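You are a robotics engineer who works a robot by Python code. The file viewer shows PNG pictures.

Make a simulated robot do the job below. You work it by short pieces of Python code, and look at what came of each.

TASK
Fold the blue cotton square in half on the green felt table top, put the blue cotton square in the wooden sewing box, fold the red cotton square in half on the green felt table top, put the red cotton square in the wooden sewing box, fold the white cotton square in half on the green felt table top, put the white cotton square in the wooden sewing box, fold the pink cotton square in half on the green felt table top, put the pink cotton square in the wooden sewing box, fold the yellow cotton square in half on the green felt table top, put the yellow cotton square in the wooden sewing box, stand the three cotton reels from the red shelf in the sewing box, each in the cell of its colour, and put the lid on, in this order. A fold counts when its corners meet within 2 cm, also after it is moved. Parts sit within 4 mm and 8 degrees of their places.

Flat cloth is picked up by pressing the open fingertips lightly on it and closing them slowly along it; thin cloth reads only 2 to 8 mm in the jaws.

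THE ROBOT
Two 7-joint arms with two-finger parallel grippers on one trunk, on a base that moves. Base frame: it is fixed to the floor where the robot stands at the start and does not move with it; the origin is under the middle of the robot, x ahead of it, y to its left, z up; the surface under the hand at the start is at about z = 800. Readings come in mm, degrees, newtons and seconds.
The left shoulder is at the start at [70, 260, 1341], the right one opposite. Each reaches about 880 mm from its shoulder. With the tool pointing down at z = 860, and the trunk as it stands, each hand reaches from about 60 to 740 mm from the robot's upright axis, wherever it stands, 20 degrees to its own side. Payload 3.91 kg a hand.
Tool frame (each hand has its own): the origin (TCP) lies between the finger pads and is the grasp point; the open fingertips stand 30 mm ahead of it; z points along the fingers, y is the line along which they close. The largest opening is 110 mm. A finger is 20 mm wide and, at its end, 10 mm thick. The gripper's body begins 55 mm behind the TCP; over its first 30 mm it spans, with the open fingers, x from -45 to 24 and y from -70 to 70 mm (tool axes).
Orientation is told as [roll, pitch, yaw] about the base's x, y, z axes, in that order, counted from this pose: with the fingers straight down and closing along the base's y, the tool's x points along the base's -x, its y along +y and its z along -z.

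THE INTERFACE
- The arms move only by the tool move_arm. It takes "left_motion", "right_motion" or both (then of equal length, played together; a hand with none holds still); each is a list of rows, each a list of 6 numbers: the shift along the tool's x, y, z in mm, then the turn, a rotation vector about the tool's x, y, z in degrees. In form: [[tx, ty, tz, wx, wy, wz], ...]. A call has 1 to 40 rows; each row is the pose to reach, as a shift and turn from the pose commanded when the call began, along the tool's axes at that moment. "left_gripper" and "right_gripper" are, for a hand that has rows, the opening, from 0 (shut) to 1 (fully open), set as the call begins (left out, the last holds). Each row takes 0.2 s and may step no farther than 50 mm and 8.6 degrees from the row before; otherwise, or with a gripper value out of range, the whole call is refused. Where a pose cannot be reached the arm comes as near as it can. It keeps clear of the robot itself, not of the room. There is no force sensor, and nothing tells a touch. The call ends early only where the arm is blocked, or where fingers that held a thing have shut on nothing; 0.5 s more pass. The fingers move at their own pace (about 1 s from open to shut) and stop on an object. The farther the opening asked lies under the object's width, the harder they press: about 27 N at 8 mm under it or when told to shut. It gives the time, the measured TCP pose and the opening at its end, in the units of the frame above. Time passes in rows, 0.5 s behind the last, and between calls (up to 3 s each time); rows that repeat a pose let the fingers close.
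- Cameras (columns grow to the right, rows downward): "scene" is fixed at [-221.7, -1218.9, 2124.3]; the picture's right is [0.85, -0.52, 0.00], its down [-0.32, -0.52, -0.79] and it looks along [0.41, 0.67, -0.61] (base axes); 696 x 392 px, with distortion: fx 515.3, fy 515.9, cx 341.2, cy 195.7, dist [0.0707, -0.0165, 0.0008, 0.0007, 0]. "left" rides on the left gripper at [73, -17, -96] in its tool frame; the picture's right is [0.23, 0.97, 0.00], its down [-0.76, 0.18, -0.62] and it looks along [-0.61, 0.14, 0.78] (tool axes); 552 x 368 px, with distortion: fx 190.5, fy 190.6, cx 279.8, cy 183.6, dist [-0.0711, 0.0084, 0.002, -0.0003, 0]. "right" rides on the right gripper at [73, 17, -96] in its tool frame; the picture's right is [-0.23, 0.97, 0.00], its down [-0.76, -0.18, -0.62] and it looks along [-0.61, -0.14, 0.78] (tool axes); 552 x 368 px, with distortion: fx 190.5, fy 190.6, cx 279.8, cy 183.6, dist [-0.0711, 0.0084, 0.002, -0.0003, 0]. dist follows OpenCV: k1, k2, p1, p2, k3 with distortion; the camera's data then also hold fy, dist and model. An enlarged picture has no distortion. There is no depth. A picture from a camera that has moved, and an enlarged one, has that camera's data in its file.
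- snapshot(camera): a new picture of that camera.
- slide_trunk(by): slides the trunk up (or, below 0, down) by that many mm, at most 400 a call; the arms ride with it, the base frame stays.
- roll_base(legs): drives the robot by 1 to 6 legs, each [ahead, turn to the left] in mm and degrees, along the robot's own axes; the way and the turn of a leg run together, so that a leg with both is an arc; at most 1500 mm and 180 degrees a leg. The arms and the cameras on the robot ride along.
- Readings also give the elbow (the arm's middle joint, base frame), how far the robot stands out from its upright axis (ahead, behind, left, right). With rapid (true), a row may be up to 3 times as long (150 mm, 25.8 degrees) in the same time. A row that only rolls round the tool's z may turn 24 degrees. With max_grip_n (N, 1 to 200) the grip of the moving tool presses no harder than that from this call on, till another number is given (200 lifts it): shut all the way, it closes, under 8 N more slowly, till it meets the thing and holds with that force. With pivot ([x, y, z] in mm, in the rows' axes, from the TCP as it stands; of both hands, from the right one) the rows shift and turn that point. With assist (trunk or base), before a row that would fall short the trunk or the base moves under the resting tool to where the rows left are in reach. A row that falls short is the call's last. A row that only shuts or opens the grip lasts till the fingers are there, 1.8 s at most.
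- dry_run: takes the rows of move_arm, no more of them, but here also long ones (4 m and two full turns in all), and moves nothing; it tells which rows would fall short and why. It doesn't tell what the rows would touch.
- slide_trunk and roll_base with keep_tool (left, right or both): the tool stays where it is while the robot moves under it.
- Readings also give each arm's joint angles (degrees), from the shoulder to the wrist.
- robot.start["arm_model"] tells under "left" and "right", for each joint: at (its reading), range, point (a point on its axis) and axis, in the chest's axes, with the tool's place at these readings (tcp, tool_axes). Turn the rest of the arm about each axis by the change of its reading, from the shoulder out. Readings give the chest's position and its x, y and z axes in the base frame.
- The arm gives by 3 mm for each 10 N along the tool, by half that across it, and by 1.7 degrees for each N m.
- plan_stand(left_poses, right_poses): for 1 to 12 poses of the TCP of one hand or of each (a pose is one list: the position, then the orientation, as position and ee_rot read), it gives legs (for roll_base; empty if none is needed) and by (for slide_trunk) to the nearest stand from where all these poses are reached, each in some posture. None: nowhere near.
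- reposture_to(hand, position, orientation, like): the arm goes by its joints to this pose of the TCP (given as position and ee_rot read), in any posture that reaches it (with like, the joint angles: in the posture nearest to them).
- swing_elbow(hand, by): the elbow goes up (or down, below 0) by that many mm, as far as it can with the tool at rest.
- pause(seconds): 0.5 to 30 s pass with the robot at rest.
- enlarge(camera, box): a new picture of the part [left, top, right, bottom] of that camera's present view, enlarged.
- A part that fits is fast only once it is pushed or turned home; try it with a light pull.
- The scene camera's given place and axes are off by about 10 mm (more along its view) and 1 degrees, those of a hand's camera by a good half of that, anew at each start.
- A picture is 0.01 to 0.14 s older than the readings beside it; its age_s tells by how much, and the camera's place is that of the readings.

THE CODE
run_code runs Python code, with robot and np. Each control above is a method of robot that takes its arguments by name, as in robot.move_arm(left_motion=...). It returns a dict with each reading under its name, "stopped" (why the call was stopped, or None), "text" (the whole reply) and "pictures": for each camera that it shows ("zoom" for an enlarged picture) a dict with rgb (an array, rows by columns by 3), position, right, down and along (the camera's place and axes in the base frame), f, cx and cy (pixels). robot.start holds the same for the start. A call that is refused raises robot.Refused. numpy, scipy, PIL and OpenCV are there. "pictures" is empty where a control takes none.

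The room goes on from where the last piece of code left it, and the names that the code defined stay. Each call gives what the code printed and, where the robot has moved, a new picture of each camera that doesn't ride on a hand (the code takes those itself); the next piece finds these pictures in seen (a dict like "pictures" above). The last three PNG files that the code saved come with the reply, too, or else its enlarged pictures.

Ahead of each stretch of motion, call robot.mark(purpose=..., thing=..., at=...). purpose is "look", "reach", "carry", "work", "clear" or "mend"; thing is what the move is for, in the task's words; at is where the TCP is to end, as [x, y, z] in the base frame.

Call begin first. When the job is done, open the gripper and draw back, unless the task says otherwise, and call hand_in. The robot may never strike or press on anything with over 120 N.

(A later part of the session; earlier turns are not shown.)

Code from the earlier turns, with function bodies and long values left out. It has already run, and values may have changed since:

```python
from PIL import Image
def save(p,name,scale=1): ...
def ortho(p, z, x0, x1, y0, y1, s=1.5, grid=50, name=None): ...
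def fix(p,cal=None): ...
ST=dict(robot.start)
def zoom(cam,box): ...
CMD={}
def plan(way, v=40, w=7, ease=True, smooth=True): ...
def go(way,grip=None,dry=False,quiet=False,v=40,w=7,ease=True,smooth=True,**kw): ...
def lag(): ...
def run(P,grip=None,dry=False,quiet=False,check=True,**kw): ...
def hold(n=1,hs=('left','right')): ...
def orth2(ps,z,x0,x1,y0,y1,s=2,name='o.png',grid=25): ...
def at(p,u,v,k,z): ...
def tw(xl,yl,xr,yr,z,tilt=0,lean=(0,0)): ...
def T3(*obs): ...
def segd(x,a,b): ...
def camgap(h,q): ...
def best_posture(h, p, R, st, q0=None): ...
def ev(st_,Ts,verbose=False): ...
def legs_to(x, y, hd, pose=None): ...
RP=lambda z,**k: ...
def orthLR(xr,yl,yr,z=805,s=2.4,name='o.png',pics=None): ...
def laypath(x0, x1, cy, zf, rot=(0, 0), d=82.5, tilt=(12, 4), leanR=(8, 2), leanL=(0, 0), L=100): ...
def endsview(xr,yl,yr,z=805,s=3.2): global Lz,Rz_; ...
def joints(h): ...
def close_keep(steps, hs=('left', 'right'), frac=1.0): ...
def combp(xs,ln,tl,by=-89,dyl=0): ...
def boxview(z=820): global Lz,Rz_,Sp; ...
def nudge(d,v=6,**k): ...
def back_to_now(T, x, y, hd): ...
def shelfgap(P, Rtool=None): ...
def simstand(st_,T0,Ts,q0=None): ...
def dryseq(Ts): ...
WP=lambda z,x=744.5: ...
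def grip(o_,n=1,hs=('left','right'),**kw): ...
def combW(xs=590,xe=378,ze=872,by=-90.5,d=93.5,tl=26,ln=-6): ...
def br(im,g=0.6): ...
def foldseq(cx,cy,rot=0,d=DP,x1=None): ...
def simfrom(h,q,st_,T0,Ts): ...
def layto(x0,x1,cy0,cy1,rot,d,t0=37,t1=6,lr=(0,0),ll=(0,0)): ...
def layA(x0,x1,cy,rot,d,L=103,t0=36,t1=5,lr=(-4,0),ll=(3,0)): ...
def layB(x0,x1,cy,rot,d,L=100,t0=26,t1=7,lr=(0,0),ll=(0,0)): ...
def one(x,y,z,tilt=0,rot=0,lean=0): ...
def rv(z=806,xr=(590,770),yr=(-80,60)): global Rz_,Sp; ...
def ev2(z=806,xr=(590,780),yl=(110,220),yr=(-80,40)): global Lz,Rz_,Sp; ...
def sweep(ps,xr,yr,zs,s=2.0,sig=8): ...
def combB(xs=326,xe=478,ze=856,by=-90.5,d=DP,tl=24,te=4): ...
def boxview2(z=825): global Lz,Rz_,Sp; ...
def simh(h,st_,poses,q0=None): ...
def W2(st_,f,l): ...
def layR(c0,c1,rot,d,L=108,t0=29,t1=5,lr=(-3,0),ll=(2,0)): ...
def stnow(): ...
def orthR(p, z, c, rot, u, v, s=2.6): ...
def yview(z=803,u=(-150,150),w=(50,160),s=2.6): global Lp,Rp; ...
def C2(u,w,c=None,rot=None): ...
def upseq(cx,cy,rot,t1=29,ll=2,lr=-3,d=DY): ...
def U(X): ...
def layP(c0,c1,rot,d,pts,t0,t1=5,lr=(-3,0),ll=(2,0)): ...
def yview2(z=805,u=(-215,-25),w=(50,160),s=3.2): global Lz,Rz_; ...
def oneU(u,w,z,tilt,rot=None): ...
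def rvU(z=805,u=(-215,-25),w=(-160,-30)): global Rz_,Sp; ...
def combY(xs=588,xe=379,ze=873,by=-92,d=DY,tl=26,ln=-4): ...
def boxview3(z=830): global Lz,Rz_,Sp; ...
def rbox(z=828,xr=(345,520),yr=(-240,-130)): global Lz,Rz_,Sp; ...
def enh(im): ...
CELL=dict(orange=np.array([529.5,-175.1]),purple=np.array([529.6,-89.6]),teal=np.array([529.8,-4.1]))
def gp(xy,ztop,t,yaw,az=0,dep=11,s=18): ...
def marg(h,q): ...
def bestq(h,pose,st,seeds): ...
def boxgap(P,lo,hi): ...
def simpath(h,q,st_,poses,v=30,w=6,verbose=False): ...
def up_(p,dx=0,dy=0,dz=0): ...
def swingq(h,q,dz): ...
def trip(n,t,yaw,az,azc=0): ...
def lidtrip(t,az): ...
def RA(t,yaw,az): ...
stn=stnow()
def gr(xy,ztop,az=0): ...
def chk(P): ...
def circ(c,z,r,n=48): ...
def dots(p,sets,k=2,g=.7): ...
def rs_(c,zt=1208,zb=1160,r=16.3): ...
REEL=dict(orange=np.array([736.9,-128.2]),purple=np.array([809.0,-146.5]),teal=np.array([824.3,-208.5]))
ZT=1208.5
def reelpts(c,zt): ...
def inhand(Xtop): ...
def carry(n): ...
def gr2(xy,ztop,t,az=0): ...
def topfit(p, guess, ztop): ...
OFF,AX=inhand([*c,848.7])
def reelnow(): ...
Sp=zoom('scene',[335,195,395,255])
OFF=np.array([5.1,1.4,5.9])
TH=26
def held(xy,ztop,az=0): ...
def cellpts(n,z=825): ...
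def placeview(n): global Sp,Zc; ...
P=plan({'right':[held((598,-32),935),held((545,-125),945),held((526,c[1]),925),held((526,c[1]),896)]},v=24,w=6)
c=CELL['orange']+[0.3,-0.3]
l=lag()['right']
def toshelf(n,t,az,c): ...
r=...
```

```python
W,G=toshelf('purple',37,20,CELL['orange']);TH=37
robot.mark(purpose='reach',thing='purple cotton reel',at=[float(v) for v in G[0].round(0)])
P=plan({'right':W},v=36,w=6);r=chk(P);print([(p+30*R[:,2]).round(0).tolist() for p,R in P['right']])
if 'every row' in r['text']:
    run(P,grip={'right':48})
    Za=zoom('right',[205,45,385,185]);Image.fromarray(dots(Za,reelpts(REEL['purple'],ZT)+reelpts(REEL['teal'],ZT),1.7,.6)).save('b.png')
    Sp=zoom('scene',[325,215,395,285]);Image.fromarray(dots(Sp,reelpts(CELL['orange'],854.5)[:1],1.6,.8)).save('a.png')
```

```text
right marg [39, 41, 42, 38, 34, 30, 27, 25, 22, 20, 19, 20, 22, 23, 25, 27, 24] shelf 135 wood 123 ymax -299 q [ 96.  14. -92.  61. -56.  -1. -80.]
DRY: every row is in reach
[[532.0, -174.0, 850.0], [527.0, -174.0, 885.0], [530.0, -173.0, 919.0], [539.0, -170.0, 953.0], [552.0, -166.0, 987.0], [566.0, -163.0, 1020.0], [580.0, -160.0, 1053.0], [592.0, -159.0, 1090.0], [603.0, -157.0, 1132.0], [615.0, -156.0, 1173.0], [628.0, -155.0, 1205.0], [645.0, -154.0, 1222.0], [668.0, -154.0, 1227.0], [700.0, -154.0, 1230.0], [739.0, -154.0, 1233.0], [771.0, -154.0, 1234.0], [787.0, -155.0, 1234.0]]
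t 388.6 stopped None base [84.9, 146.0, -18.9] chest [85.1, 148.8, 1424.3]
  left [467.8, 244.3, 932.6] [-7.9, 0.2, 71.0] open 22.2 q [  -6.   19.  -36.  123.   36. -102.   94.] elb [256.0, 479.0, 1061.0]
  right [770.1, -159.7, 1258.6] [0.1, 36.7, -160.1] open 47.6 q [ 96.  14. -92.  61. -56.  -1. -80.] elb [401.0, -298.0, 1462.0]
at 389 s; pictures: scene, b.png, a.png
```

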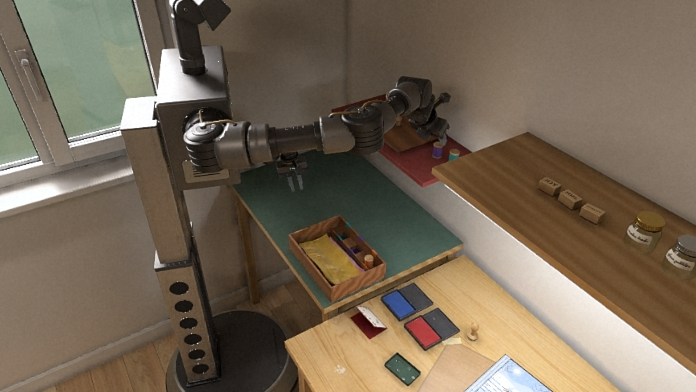

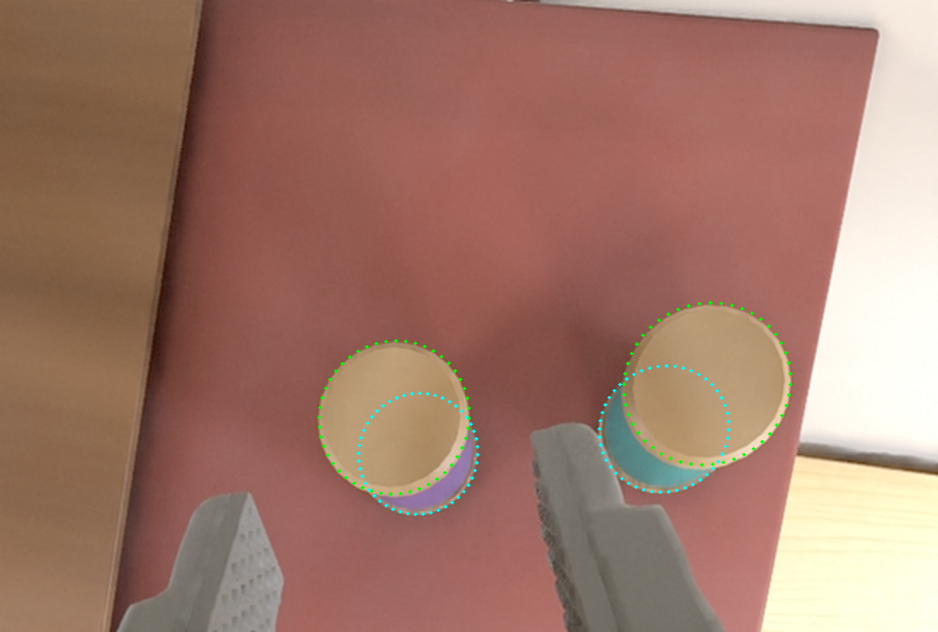

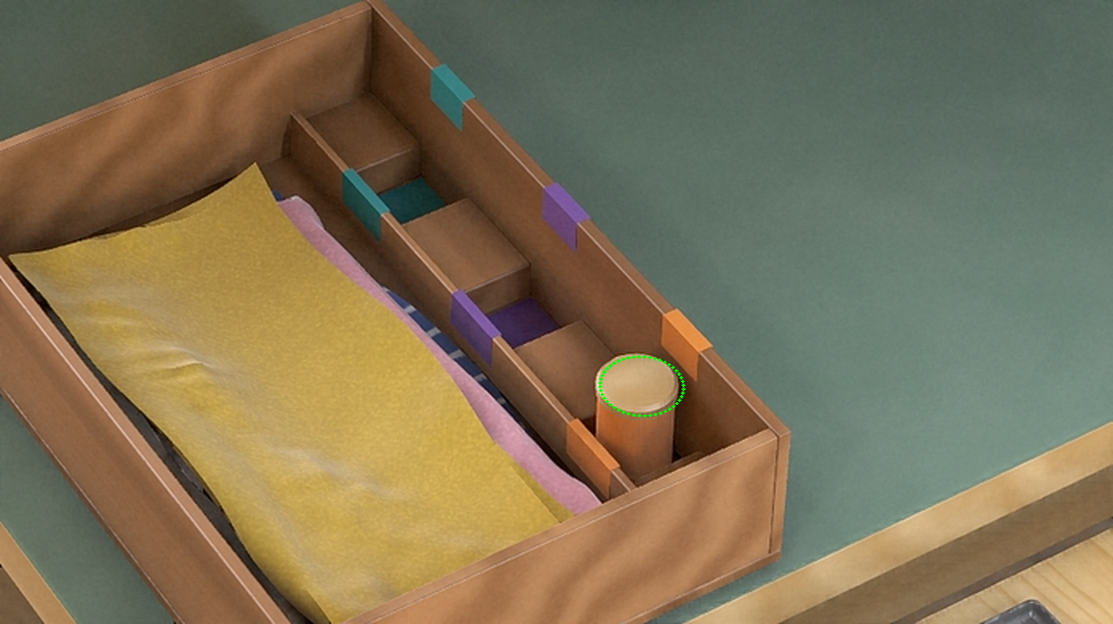

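```python
def pickreel(n,G):
    global OFF,AX
    G=(G[0]-1.2*G[1][:,1],G[1])
    go({'right':[G]},v=14,w=4,quiet=True);print(lag()['right'])
    grip(0,2,hs=('right',));print(lag()['right'])
    Zb=zoom('right',[205,85,355,205]);im0=dots(Zb,reelpts(REEL[n],ZT),1.5,.6)
    OFF,AX=inhand([*REEL[n],ZT]);print(OFF.round(2),AX.round(3))
    robot.mark(purpose='carry',thing=n+' cotton reel',at=[float(v) for v in held(CELL[n],855)[0].round(0)])
    go({'right':[up_(G,-4,0,32)]},v=10,w=4,quiet=True);print(lag()['right'])
    top,bot=reelnow();Zb=zoom('right',[205,85,355,205]);Image.fromarray(np.hstack([im0,dots(Zb,reelpts(top,top[2]),1.5,.6)])).save('b.png')
    Sp=zoom('scene',[410,115,480,175]);Image.fromarray(dots(Sp,reelpts(top,top[2]),1.5,.7)).save('a.png')
CELL['purple']=np.array([530.8,-89.7]);CELL['teal']=np.array([530.9,-4.2])
pickreel('purple',G)
```

```text
[0.2, 0.8, 0.3, 47.6]
[0.6, 0.8, -0.1, 30.4]
[6.8 1.7 7.1] [ 0.6  0.  -0.8]
[0.1, 0.7, 0.0, 30.4]
at 392 s; pictures: scene, b.png, a.png
```

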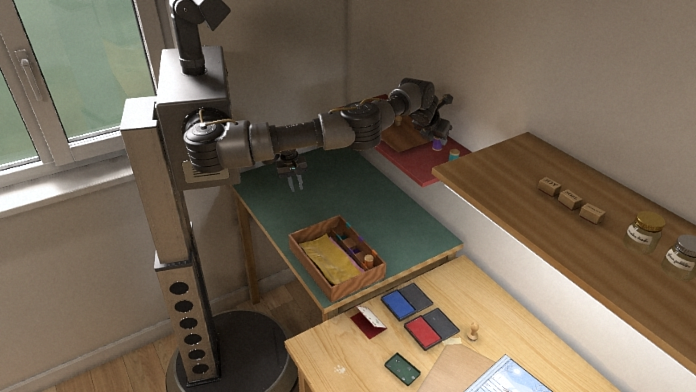

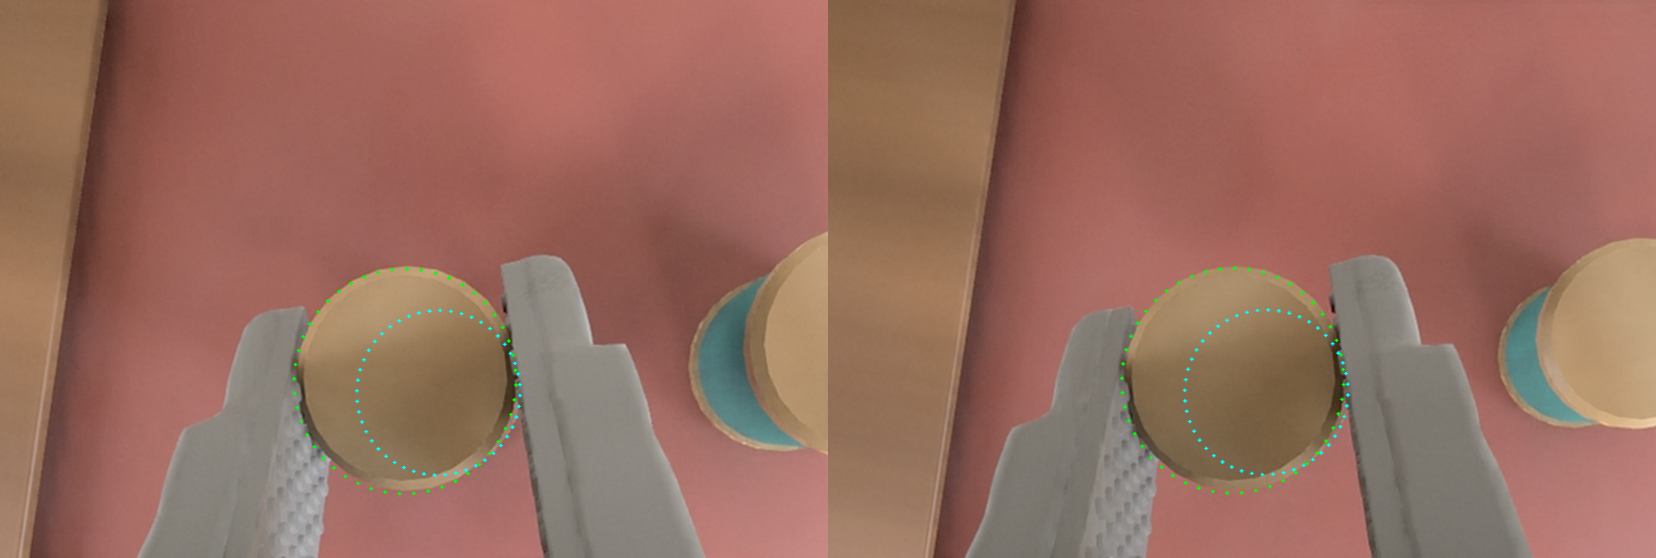

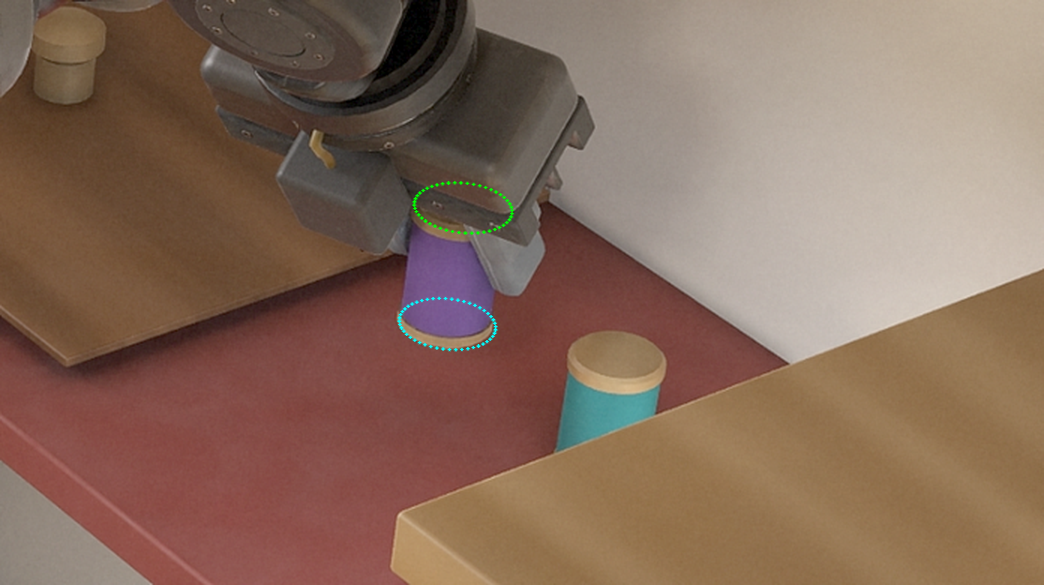

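```python
def carry2(n):
    c=CELL[n];r_=REEL[n];ym=r_[1]*.6+c[1]*.4
    return plan({'right':[held((635,ym),ZT+32,15),held((575,(ym+c[1]*2)/3),1090,6),held((528,c[1]),940,0),held((526,c[1]),896,0)]},v=27,w=6)
P=carry2('purple');r=chk(P)
if 'every row' in r['text']:
    run(P);print(lag()['right']);placeview('purple')
```

```text
right marg [22, 27, 25, 23, 21, 19, 18, 16, 16, 17, 18, 20, 22, 25, 28, 32, 34, 35, 34, 33, 31, 30] shelf 141 wood 121 ymax -288 q [  59.   22. -116.   97.  -13.  -57.  -67.]
DRY: every row is in reach
t 397.2 stopped None base [84.9, 146.0, -18.9] chest [85.2, 148.6, 1424.1]
  left [467.8, 244.2, 932.7] [-7.9, 0.2, 71.0] open 22.2 q [  -6.   19.  -36.  123.   36. -102.   94.] elb [256.0, 480.0, 1061.0]
  right [516.4, -87.2, 897.3] [0.2, 36.8, -179.6] open 30.4 q [  60.   21. -118.   97.  -14.  -56.  -65.] elb [325.0, -324.0, 1233.0]
[0.1, 0.8, -0.3, 30.4]
top [526.1 -88.8 895.7] bottom [526.2 -88.9 847.7]
at 397 s; pictures: scene, b.png, a.png, o.png
```

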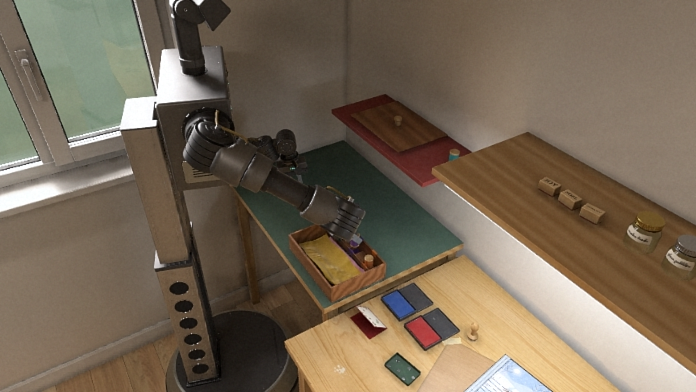

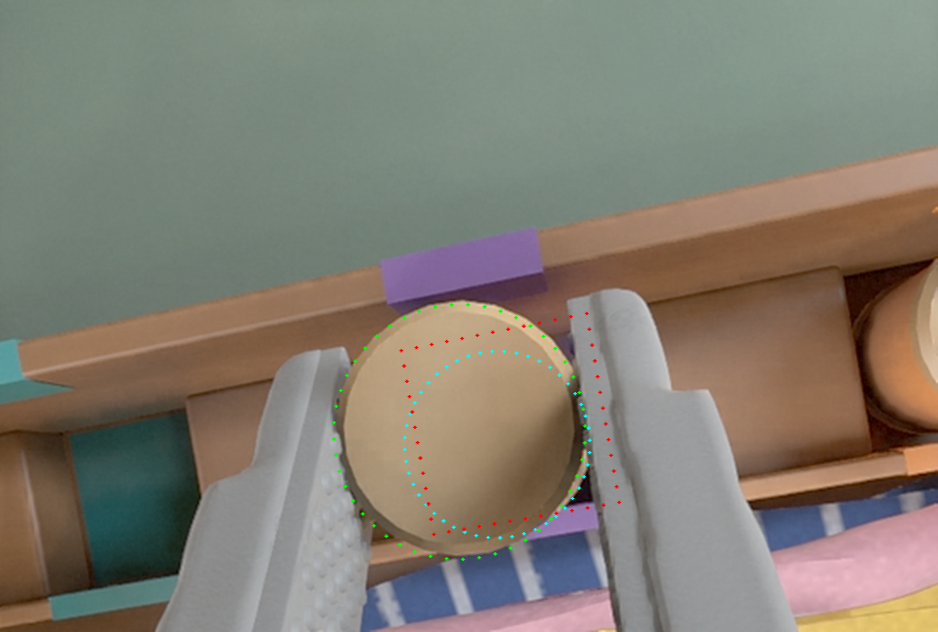

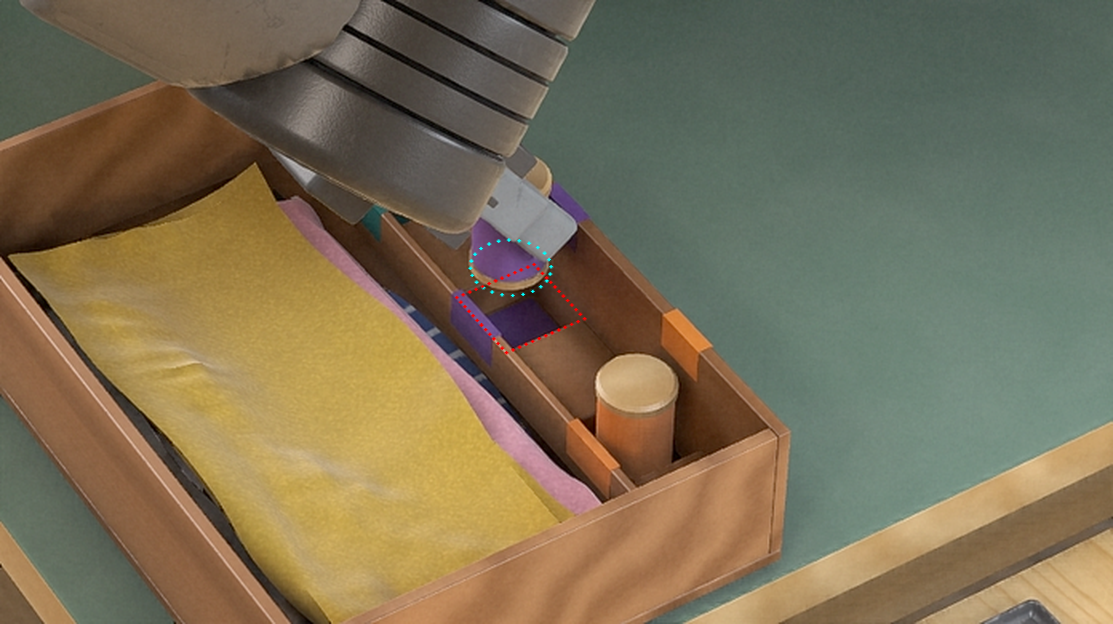

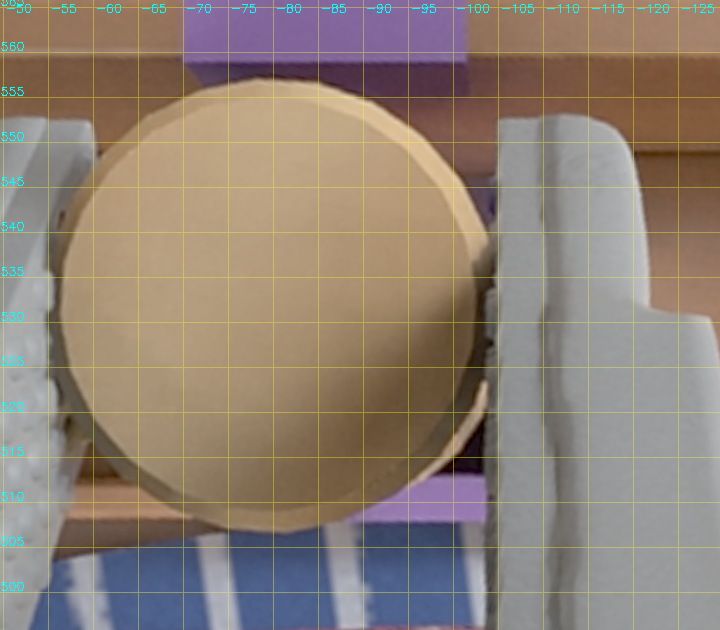

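```python
a=at(Zc,187,398,1.7,825);b=at(Zc,841,268,1.7,825);print(a,b,(a+b)/2)
cy=(a[1]+b[1])/2;assert abs(cy+89.7)<1.5
def lower(n,c):
    go({'right':[held(c,884),held(c,868)]},v=9,w=4,quiet=True);l=lag()['right'];print(l)
    if abs(l[2])<1.5 and l[3]>29:
        go({'right':[held(c,854.6)]},v=6,w=4,quiet=True);print(lag()['right'])
    placeview(n)
lower('purple',np.array([530.0,cy-0.6]))
```

```text
[548.4 -25.3 825. ] [ 548.3 -156.1  825. ] [548.3 -90.7 825. ]
[-0.4, 1.2, 0.0, 30.4]
[0.3, 0.8, -0.1, 30.4]
top [530.3 -90.5 854.5] bottom [530.4 -90.6 806.5]
at 400 s; pictures: scene, b.png, a.png, o.png
```

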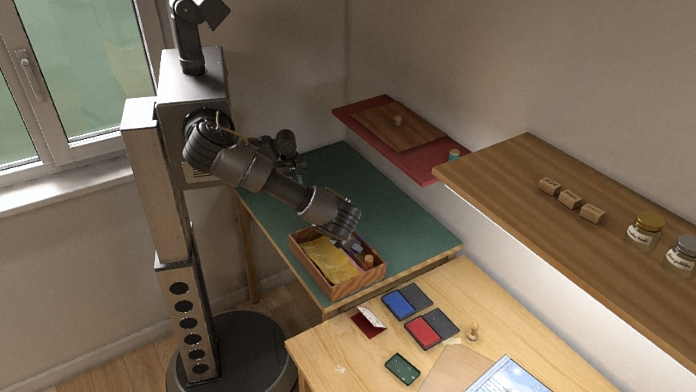

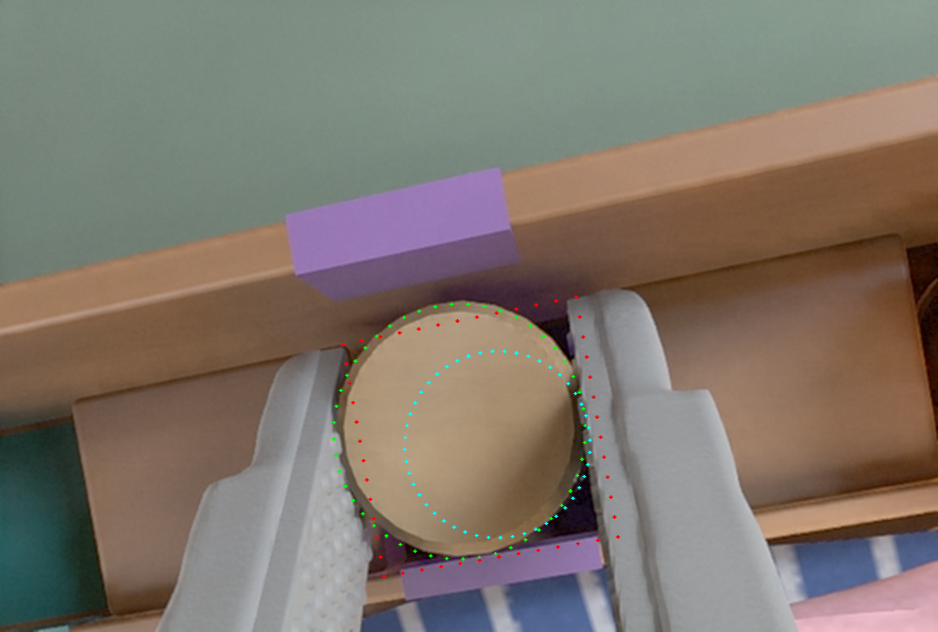

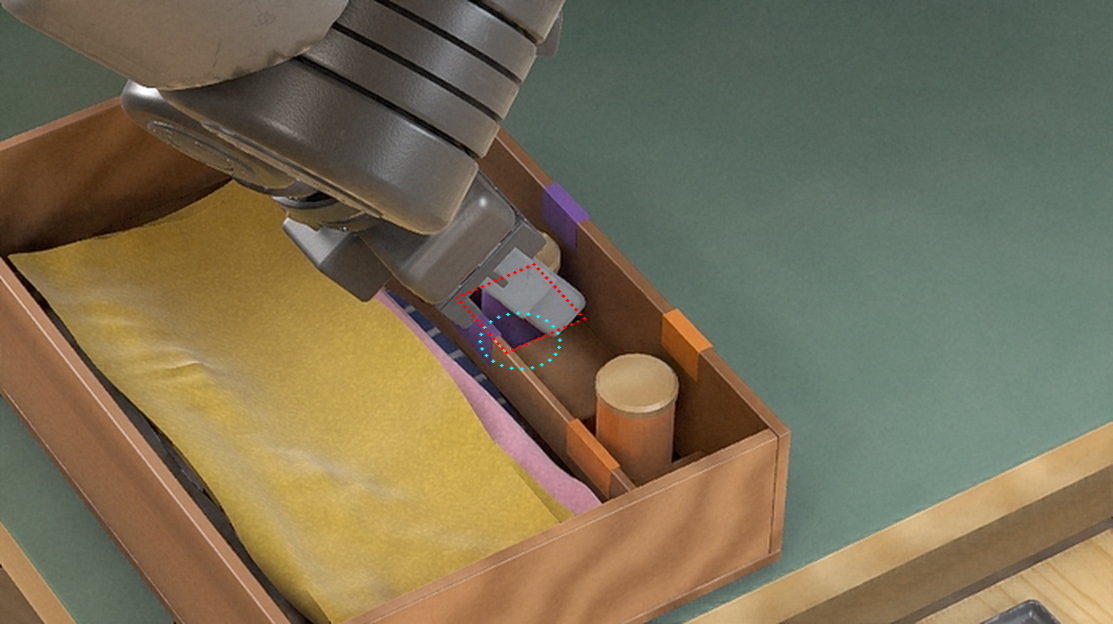

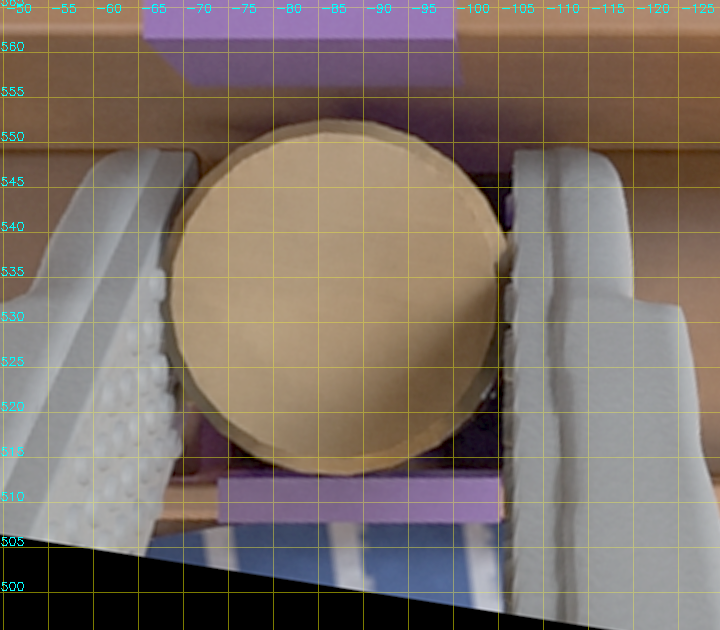

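```python
robot.mark(purpose='clear',thing='purple cotton reel',at=[511,-89,918])
grip(44,2,hs=('right',))
W,G=toshelf('teal',37,20,CELL['purple'])
robot.mark(purpose='reach',thing='teal cotton reel',at=[float(v) for v in G[0].round(0)])
P=plan({'right':W},v=36,w=6);r=chk(P)
if 'every row' in r['text']:
    run(P,grip={'right':48})
    Za=zoom('right',[205,45,385,185]);Image.fromarray(dots(Za,reelpts(REEL['teal'],ZT),1.7,.6)).save('b.png')
    Sp=zoom('scene',[325,215,395,285]);save(Sp,'a.png',1.5)
```

```text
right marg [25, 29, 33, 35, 32, 31, 31, 31, 31, 30, 28, 27, 28, 29, 30, 31, 28, 25] shelf 142 wood 78 ymax -302 q [  98.   15. -100.   51.  -51.   10.  -86.]
DRY: every row is in reach
t 404.6 stopped None base [84.9, 146.0, -18.9] chest [85.2, 148.8, 1423.8]
  left [467.9, 244.2, 932.6] [-7.9, 0.2, 71.0] open 22.2 q [  -6.   19.  -36.  123.   36. -102.   94.] elb [256.0, 480.0, 1060.0]
  right [784.9, -221.5, 1258.5] [0.0, 37.0, -159.9] open 47.6 q [  98.   15. -100.   51.  -51.   11.  -85.] elb [398.0, -302.0, 1471.0]
at 405 s; pictures: scene, b.png, a.png
```

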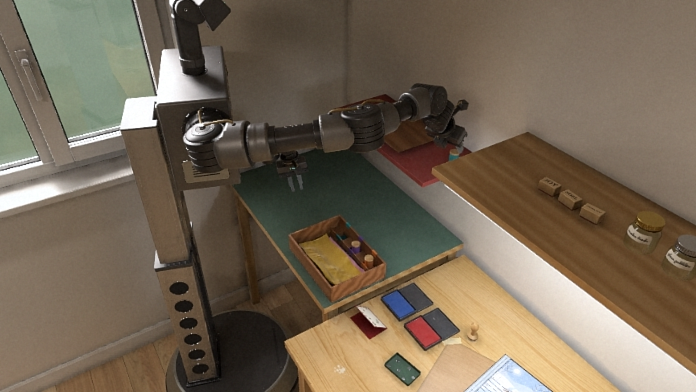

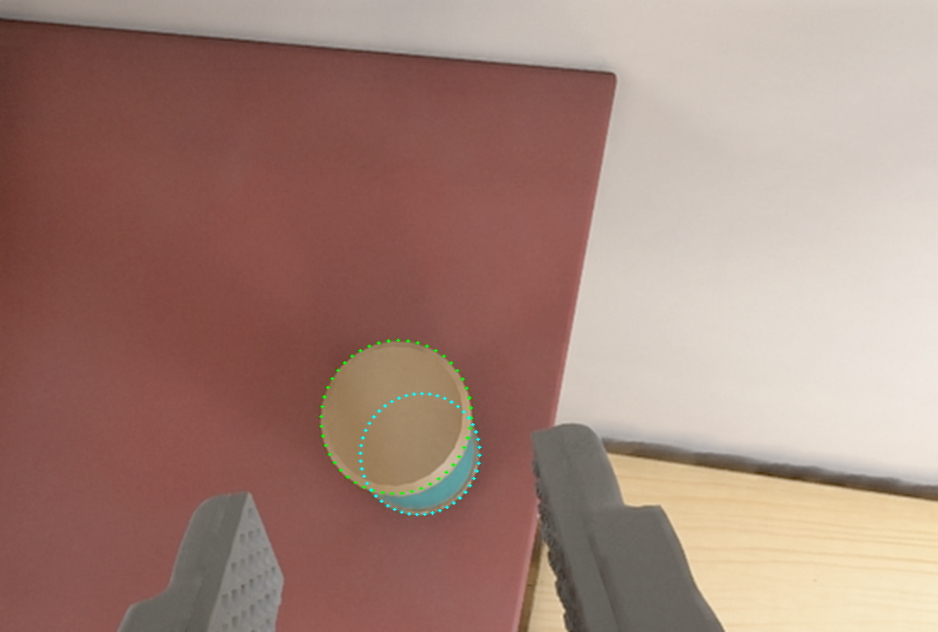

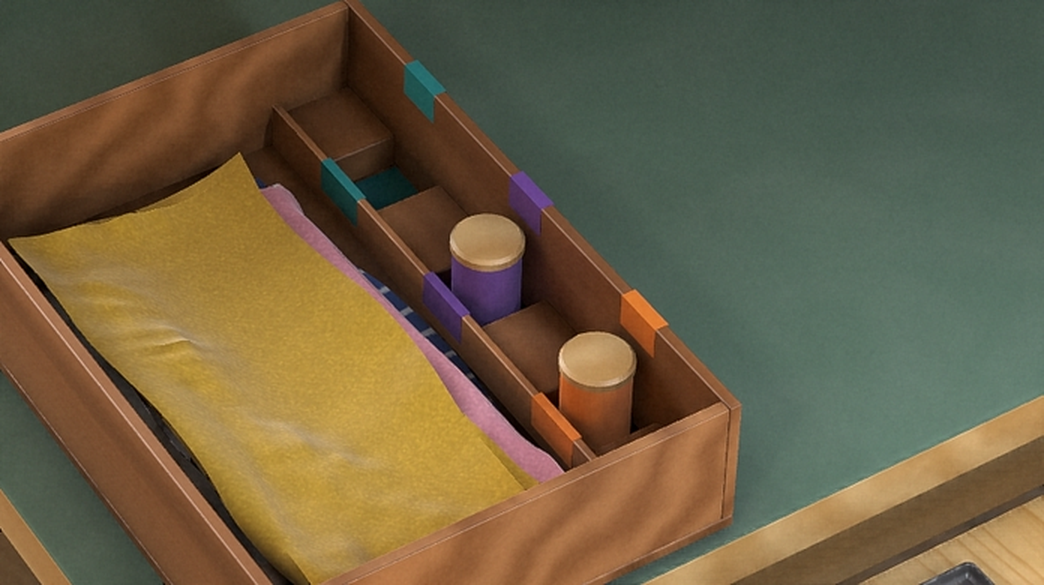

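```python
pickreel('teal',G)
P=carry2('teal');r=chk(P);print([(p+R@OFF).round(0).tolist() for p,R in P['right'][:12]])
```

```text
[0.2, 1.3, 0.2, 47.6]
[0.5, 1.3, 0.0, 30.4]
[6.6 2.2 7.2] [ 0.6  0.  -0.8]
[-0.1, 1.5, -0.2, 30.4]
right marg [22, 28, 30, 29, 27, 25, 23, 22, 20, 19, 18, 18, 19, 19, 20, 20, 21, 20, 19, 18, 17, 16, 15, 15] shelf 141 wood 91 ymax -232 q [  65.    5. -125.   93.  -29.  -60.  -39.]
DRY: every row is in reach
[[802.0, -204.0, 1240.0], [772.0, -194.0, 1240.0], [744.0, -184.0, 1240.0], [717.0, -173.0, 1240.0], [693.0, -162.0, 1240.0], [671.0, -151.0, 1240.0], [653.0, -140.0, 1240.0], [638.0, -129.0, 1240.0], [626.0, -118.0, 1237.0], [616.0, -105.0, 1224.0], [607.0, -93.0, 1203.0], [599.0, -80.0, 1177.0]]
at 408 s; pictures: scene, b.png, a.png
```

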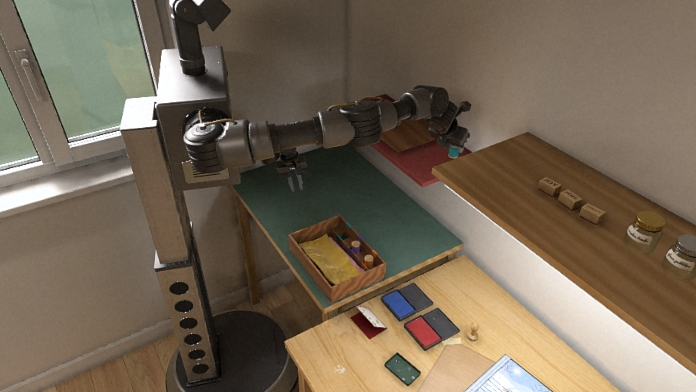

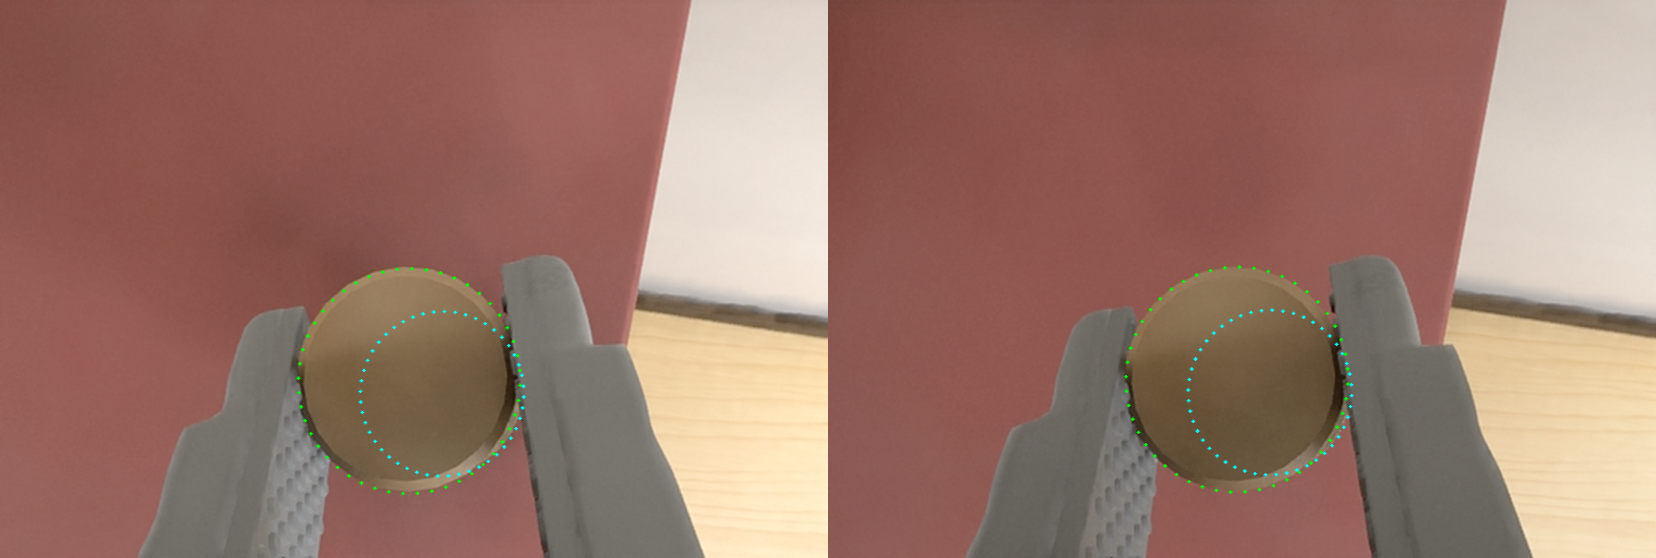

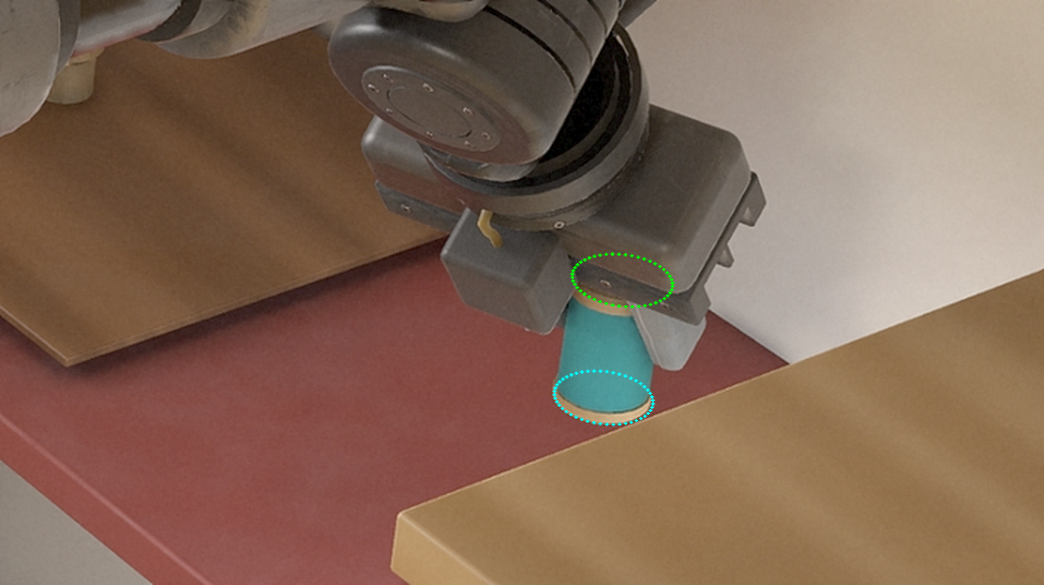

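```python
OFF=np.array([6.8,1.8,7.2])
P=carry2('teal');run(P);print(lag()['right']);placeview('teal')
```

```text
t 413.5 stopped None base [84.9, 146.0, -18.9] chest [85.2, 148.7, 1424.4]
  left [467.8, 244.2, 932.6] [-7.9, 0.2, 71.0] open 22.2 q [  -6.   19.  -36.  123.   36. -102.   94.] elb [256.0, 479.0, 1061.0]
  right [516.8, -1.6, 897.6] [0.3, 36.9, -179.7] open 30.4 q [  65.    4. -126.   93.  -30.  -59.  -37.] elb [387.0, -228.0, 1250.0]
[0.6, 0.8, -0.1, 30.4]
top [526.6  -3.4 895.9] bottom [526.4  -3.5 847.9]
at 414 s; pictures: scene, b.png, a.png, o.png
```

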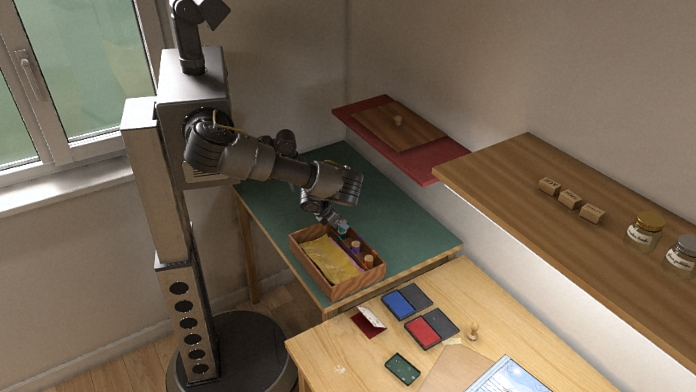

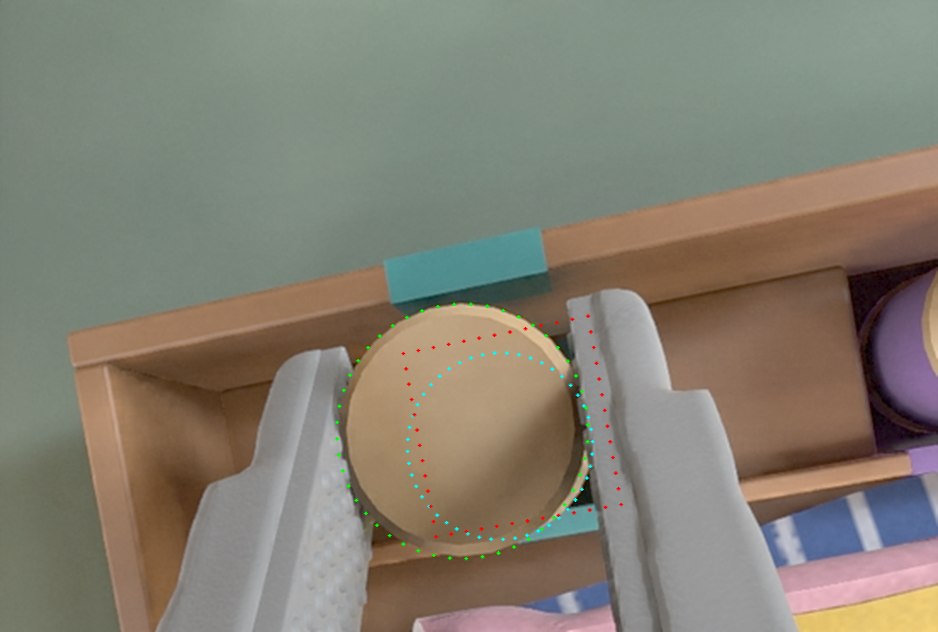

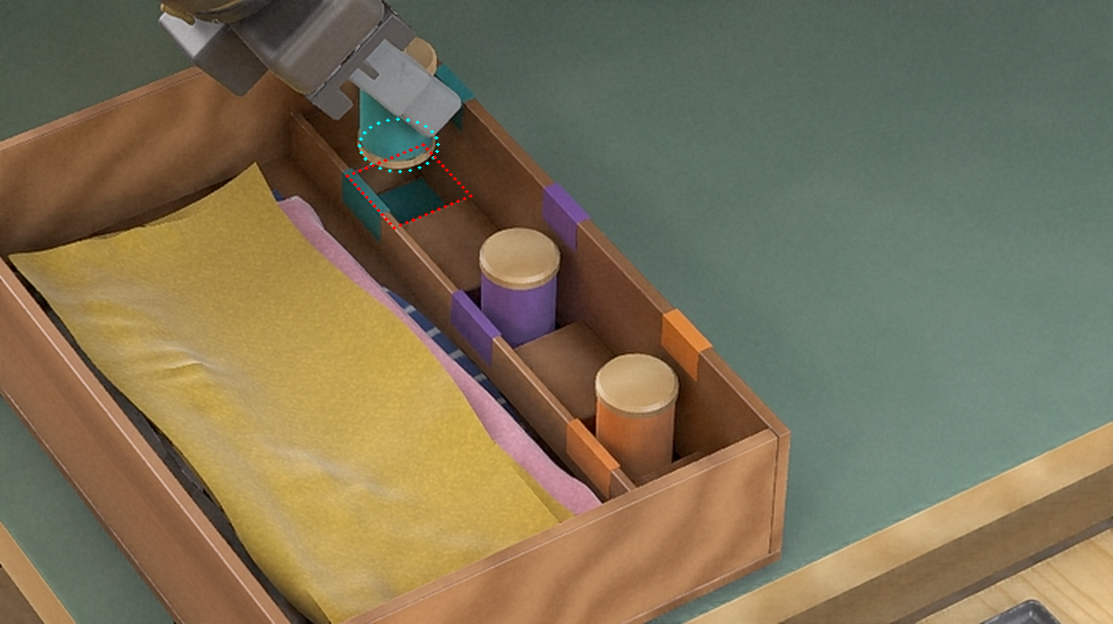

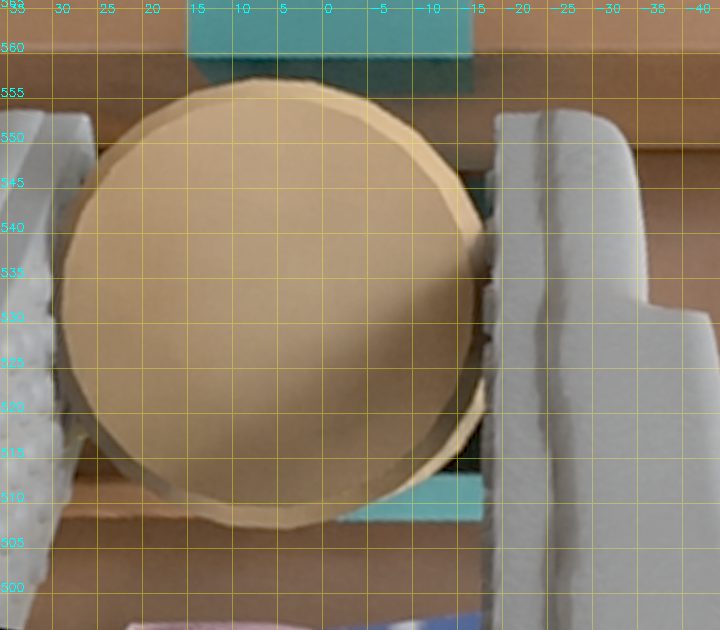

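```python
robot.mark(purpose='carry',thing='teal cotton reel',at=[round(float(v),1) for v in held(np.array([529.9,-5.5]),854.6)[0]])
lower('teal', np.array([529.9,-5.5]))
```

```text
[-0.3, 0.8, 0.5, 30.4]
[0.4, 1.2, 0.9, 30.4]
top [530.3  -4.3 855.6] bottom [530.4  -4.4 807.6]
at 416 s; pictures: scene, b.png, a.png, o.png
```

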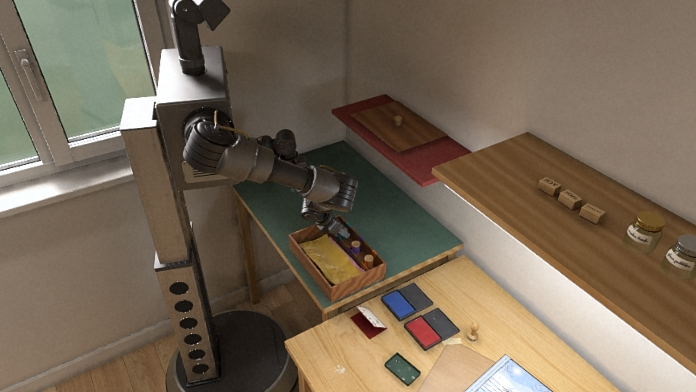

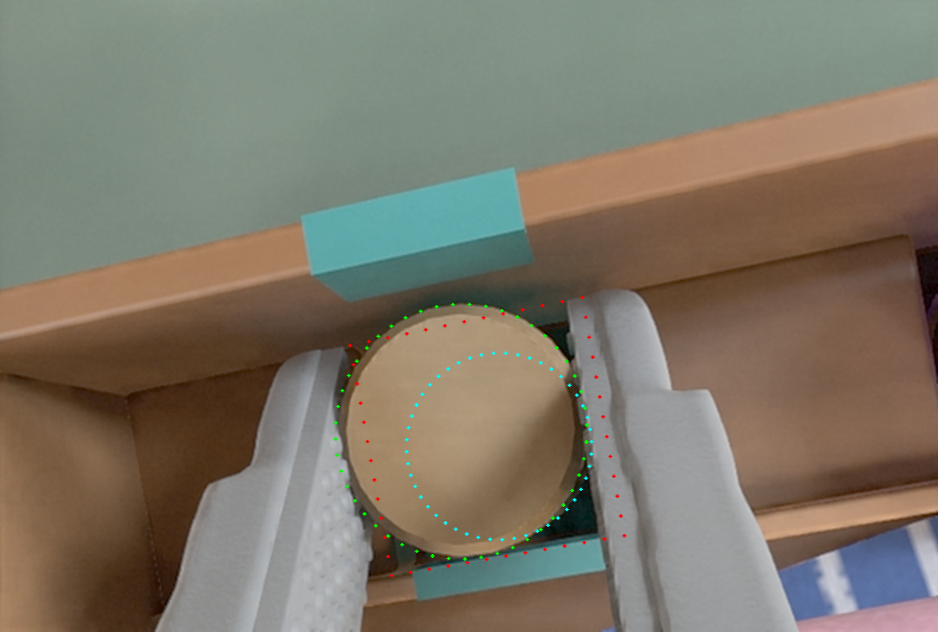

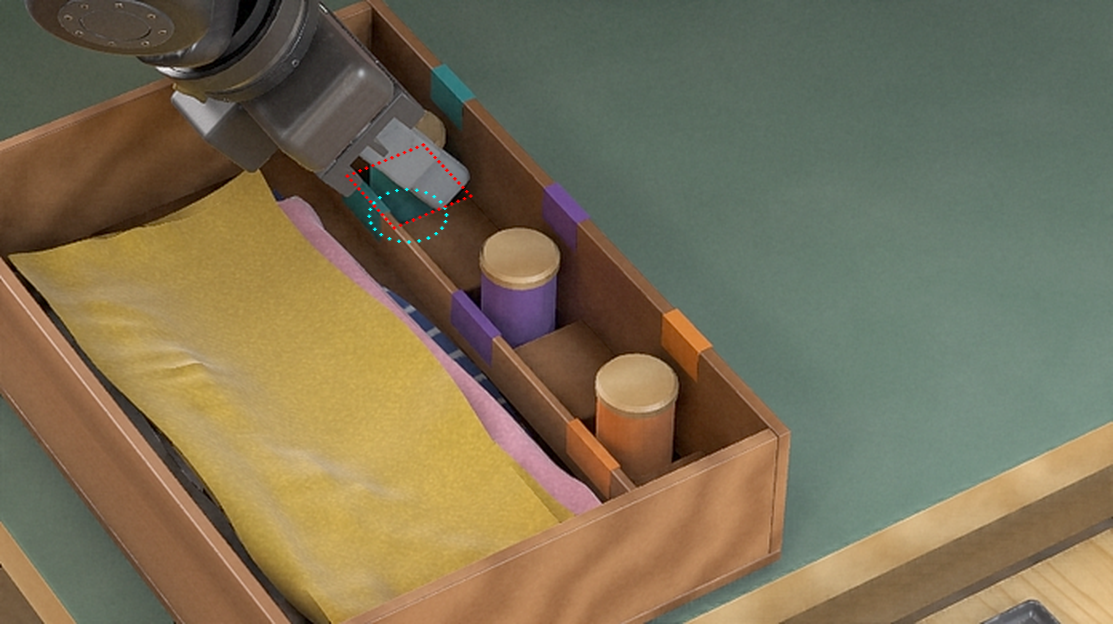

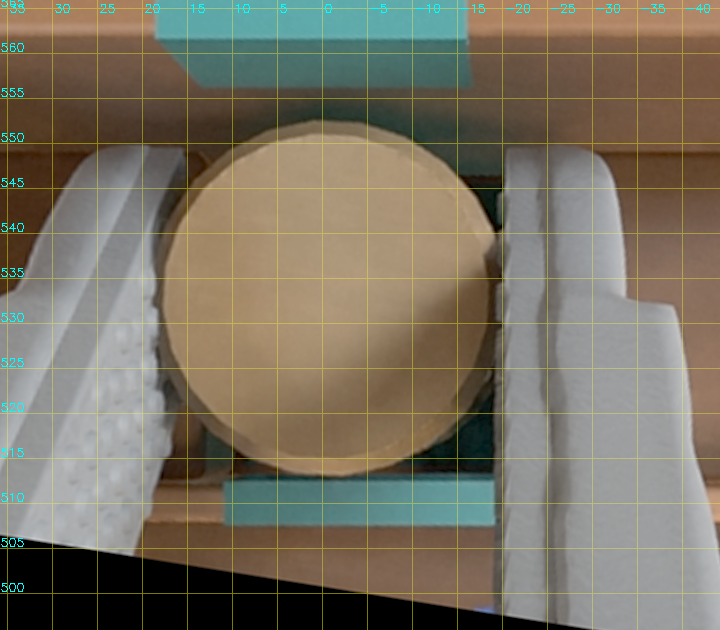

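```python
print(stn, ST.keys())
print(ST['text'])
SL2=zoom('scene',[325,85,485,185]); Image.fromarray(SL2['rgb']).save('a.png')
```

```text
(86.9, 147.0, -18.9, 1424.0) dict_keys(['stopped', 'text', 't', 'left_position', 'left_ee_rot', 'left_opening', 'left_joint angles', 'left_elbow', 'right_position', 'right_ee_rot', 'right_opening', 'right_joint angles', 'right_elbow', "right joints allow a turn about the tool's z of", 'trunk travel left (down, up)', 'robot x, y, heading', 'stands out', 'chest position', 'chest axes', 'pictures'])
t: 416.2
left_position: [467.7, 244.2, 932.7]
left_ee_rot: [-7.9, 0.2, 71.0]
left_opening: 22.2
left_joint angles: [-6.2, 19.3, -35.6, 122.6, 36.1, -102.0, 93.6]
left_elbow: [256.0, 479.0, 1061.0]
right_position: [520.5, -2.5, 857.2]
right_ee_rot: [0.2, 37.2, -179.9]
right_opening: 30.4
right_joint angles: [61.7, 2.5, -129.8, 85.0, -19.1, -56.2, -44.7]
right_elbow: [377.0, -217.0, 1227.0]
right joints allow a turn about the tool's z of: [260.0, -150.0]
trunk travel left (down, up): [-934.0, 6.0]
robot x, y, heading: [84.9, 146.0, -18.9]
stands out: [490.0, 280.0, 440.0, 330.0]
chest position: [84.9, 148.7, 1424.4]
chest axes: [[0.9472, -0.3207, 0.0001], [0.3207, 0.9472, -0.0001], [0.0, 0.0001, 1.0]]
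at 416 s; pictures: a.png
```

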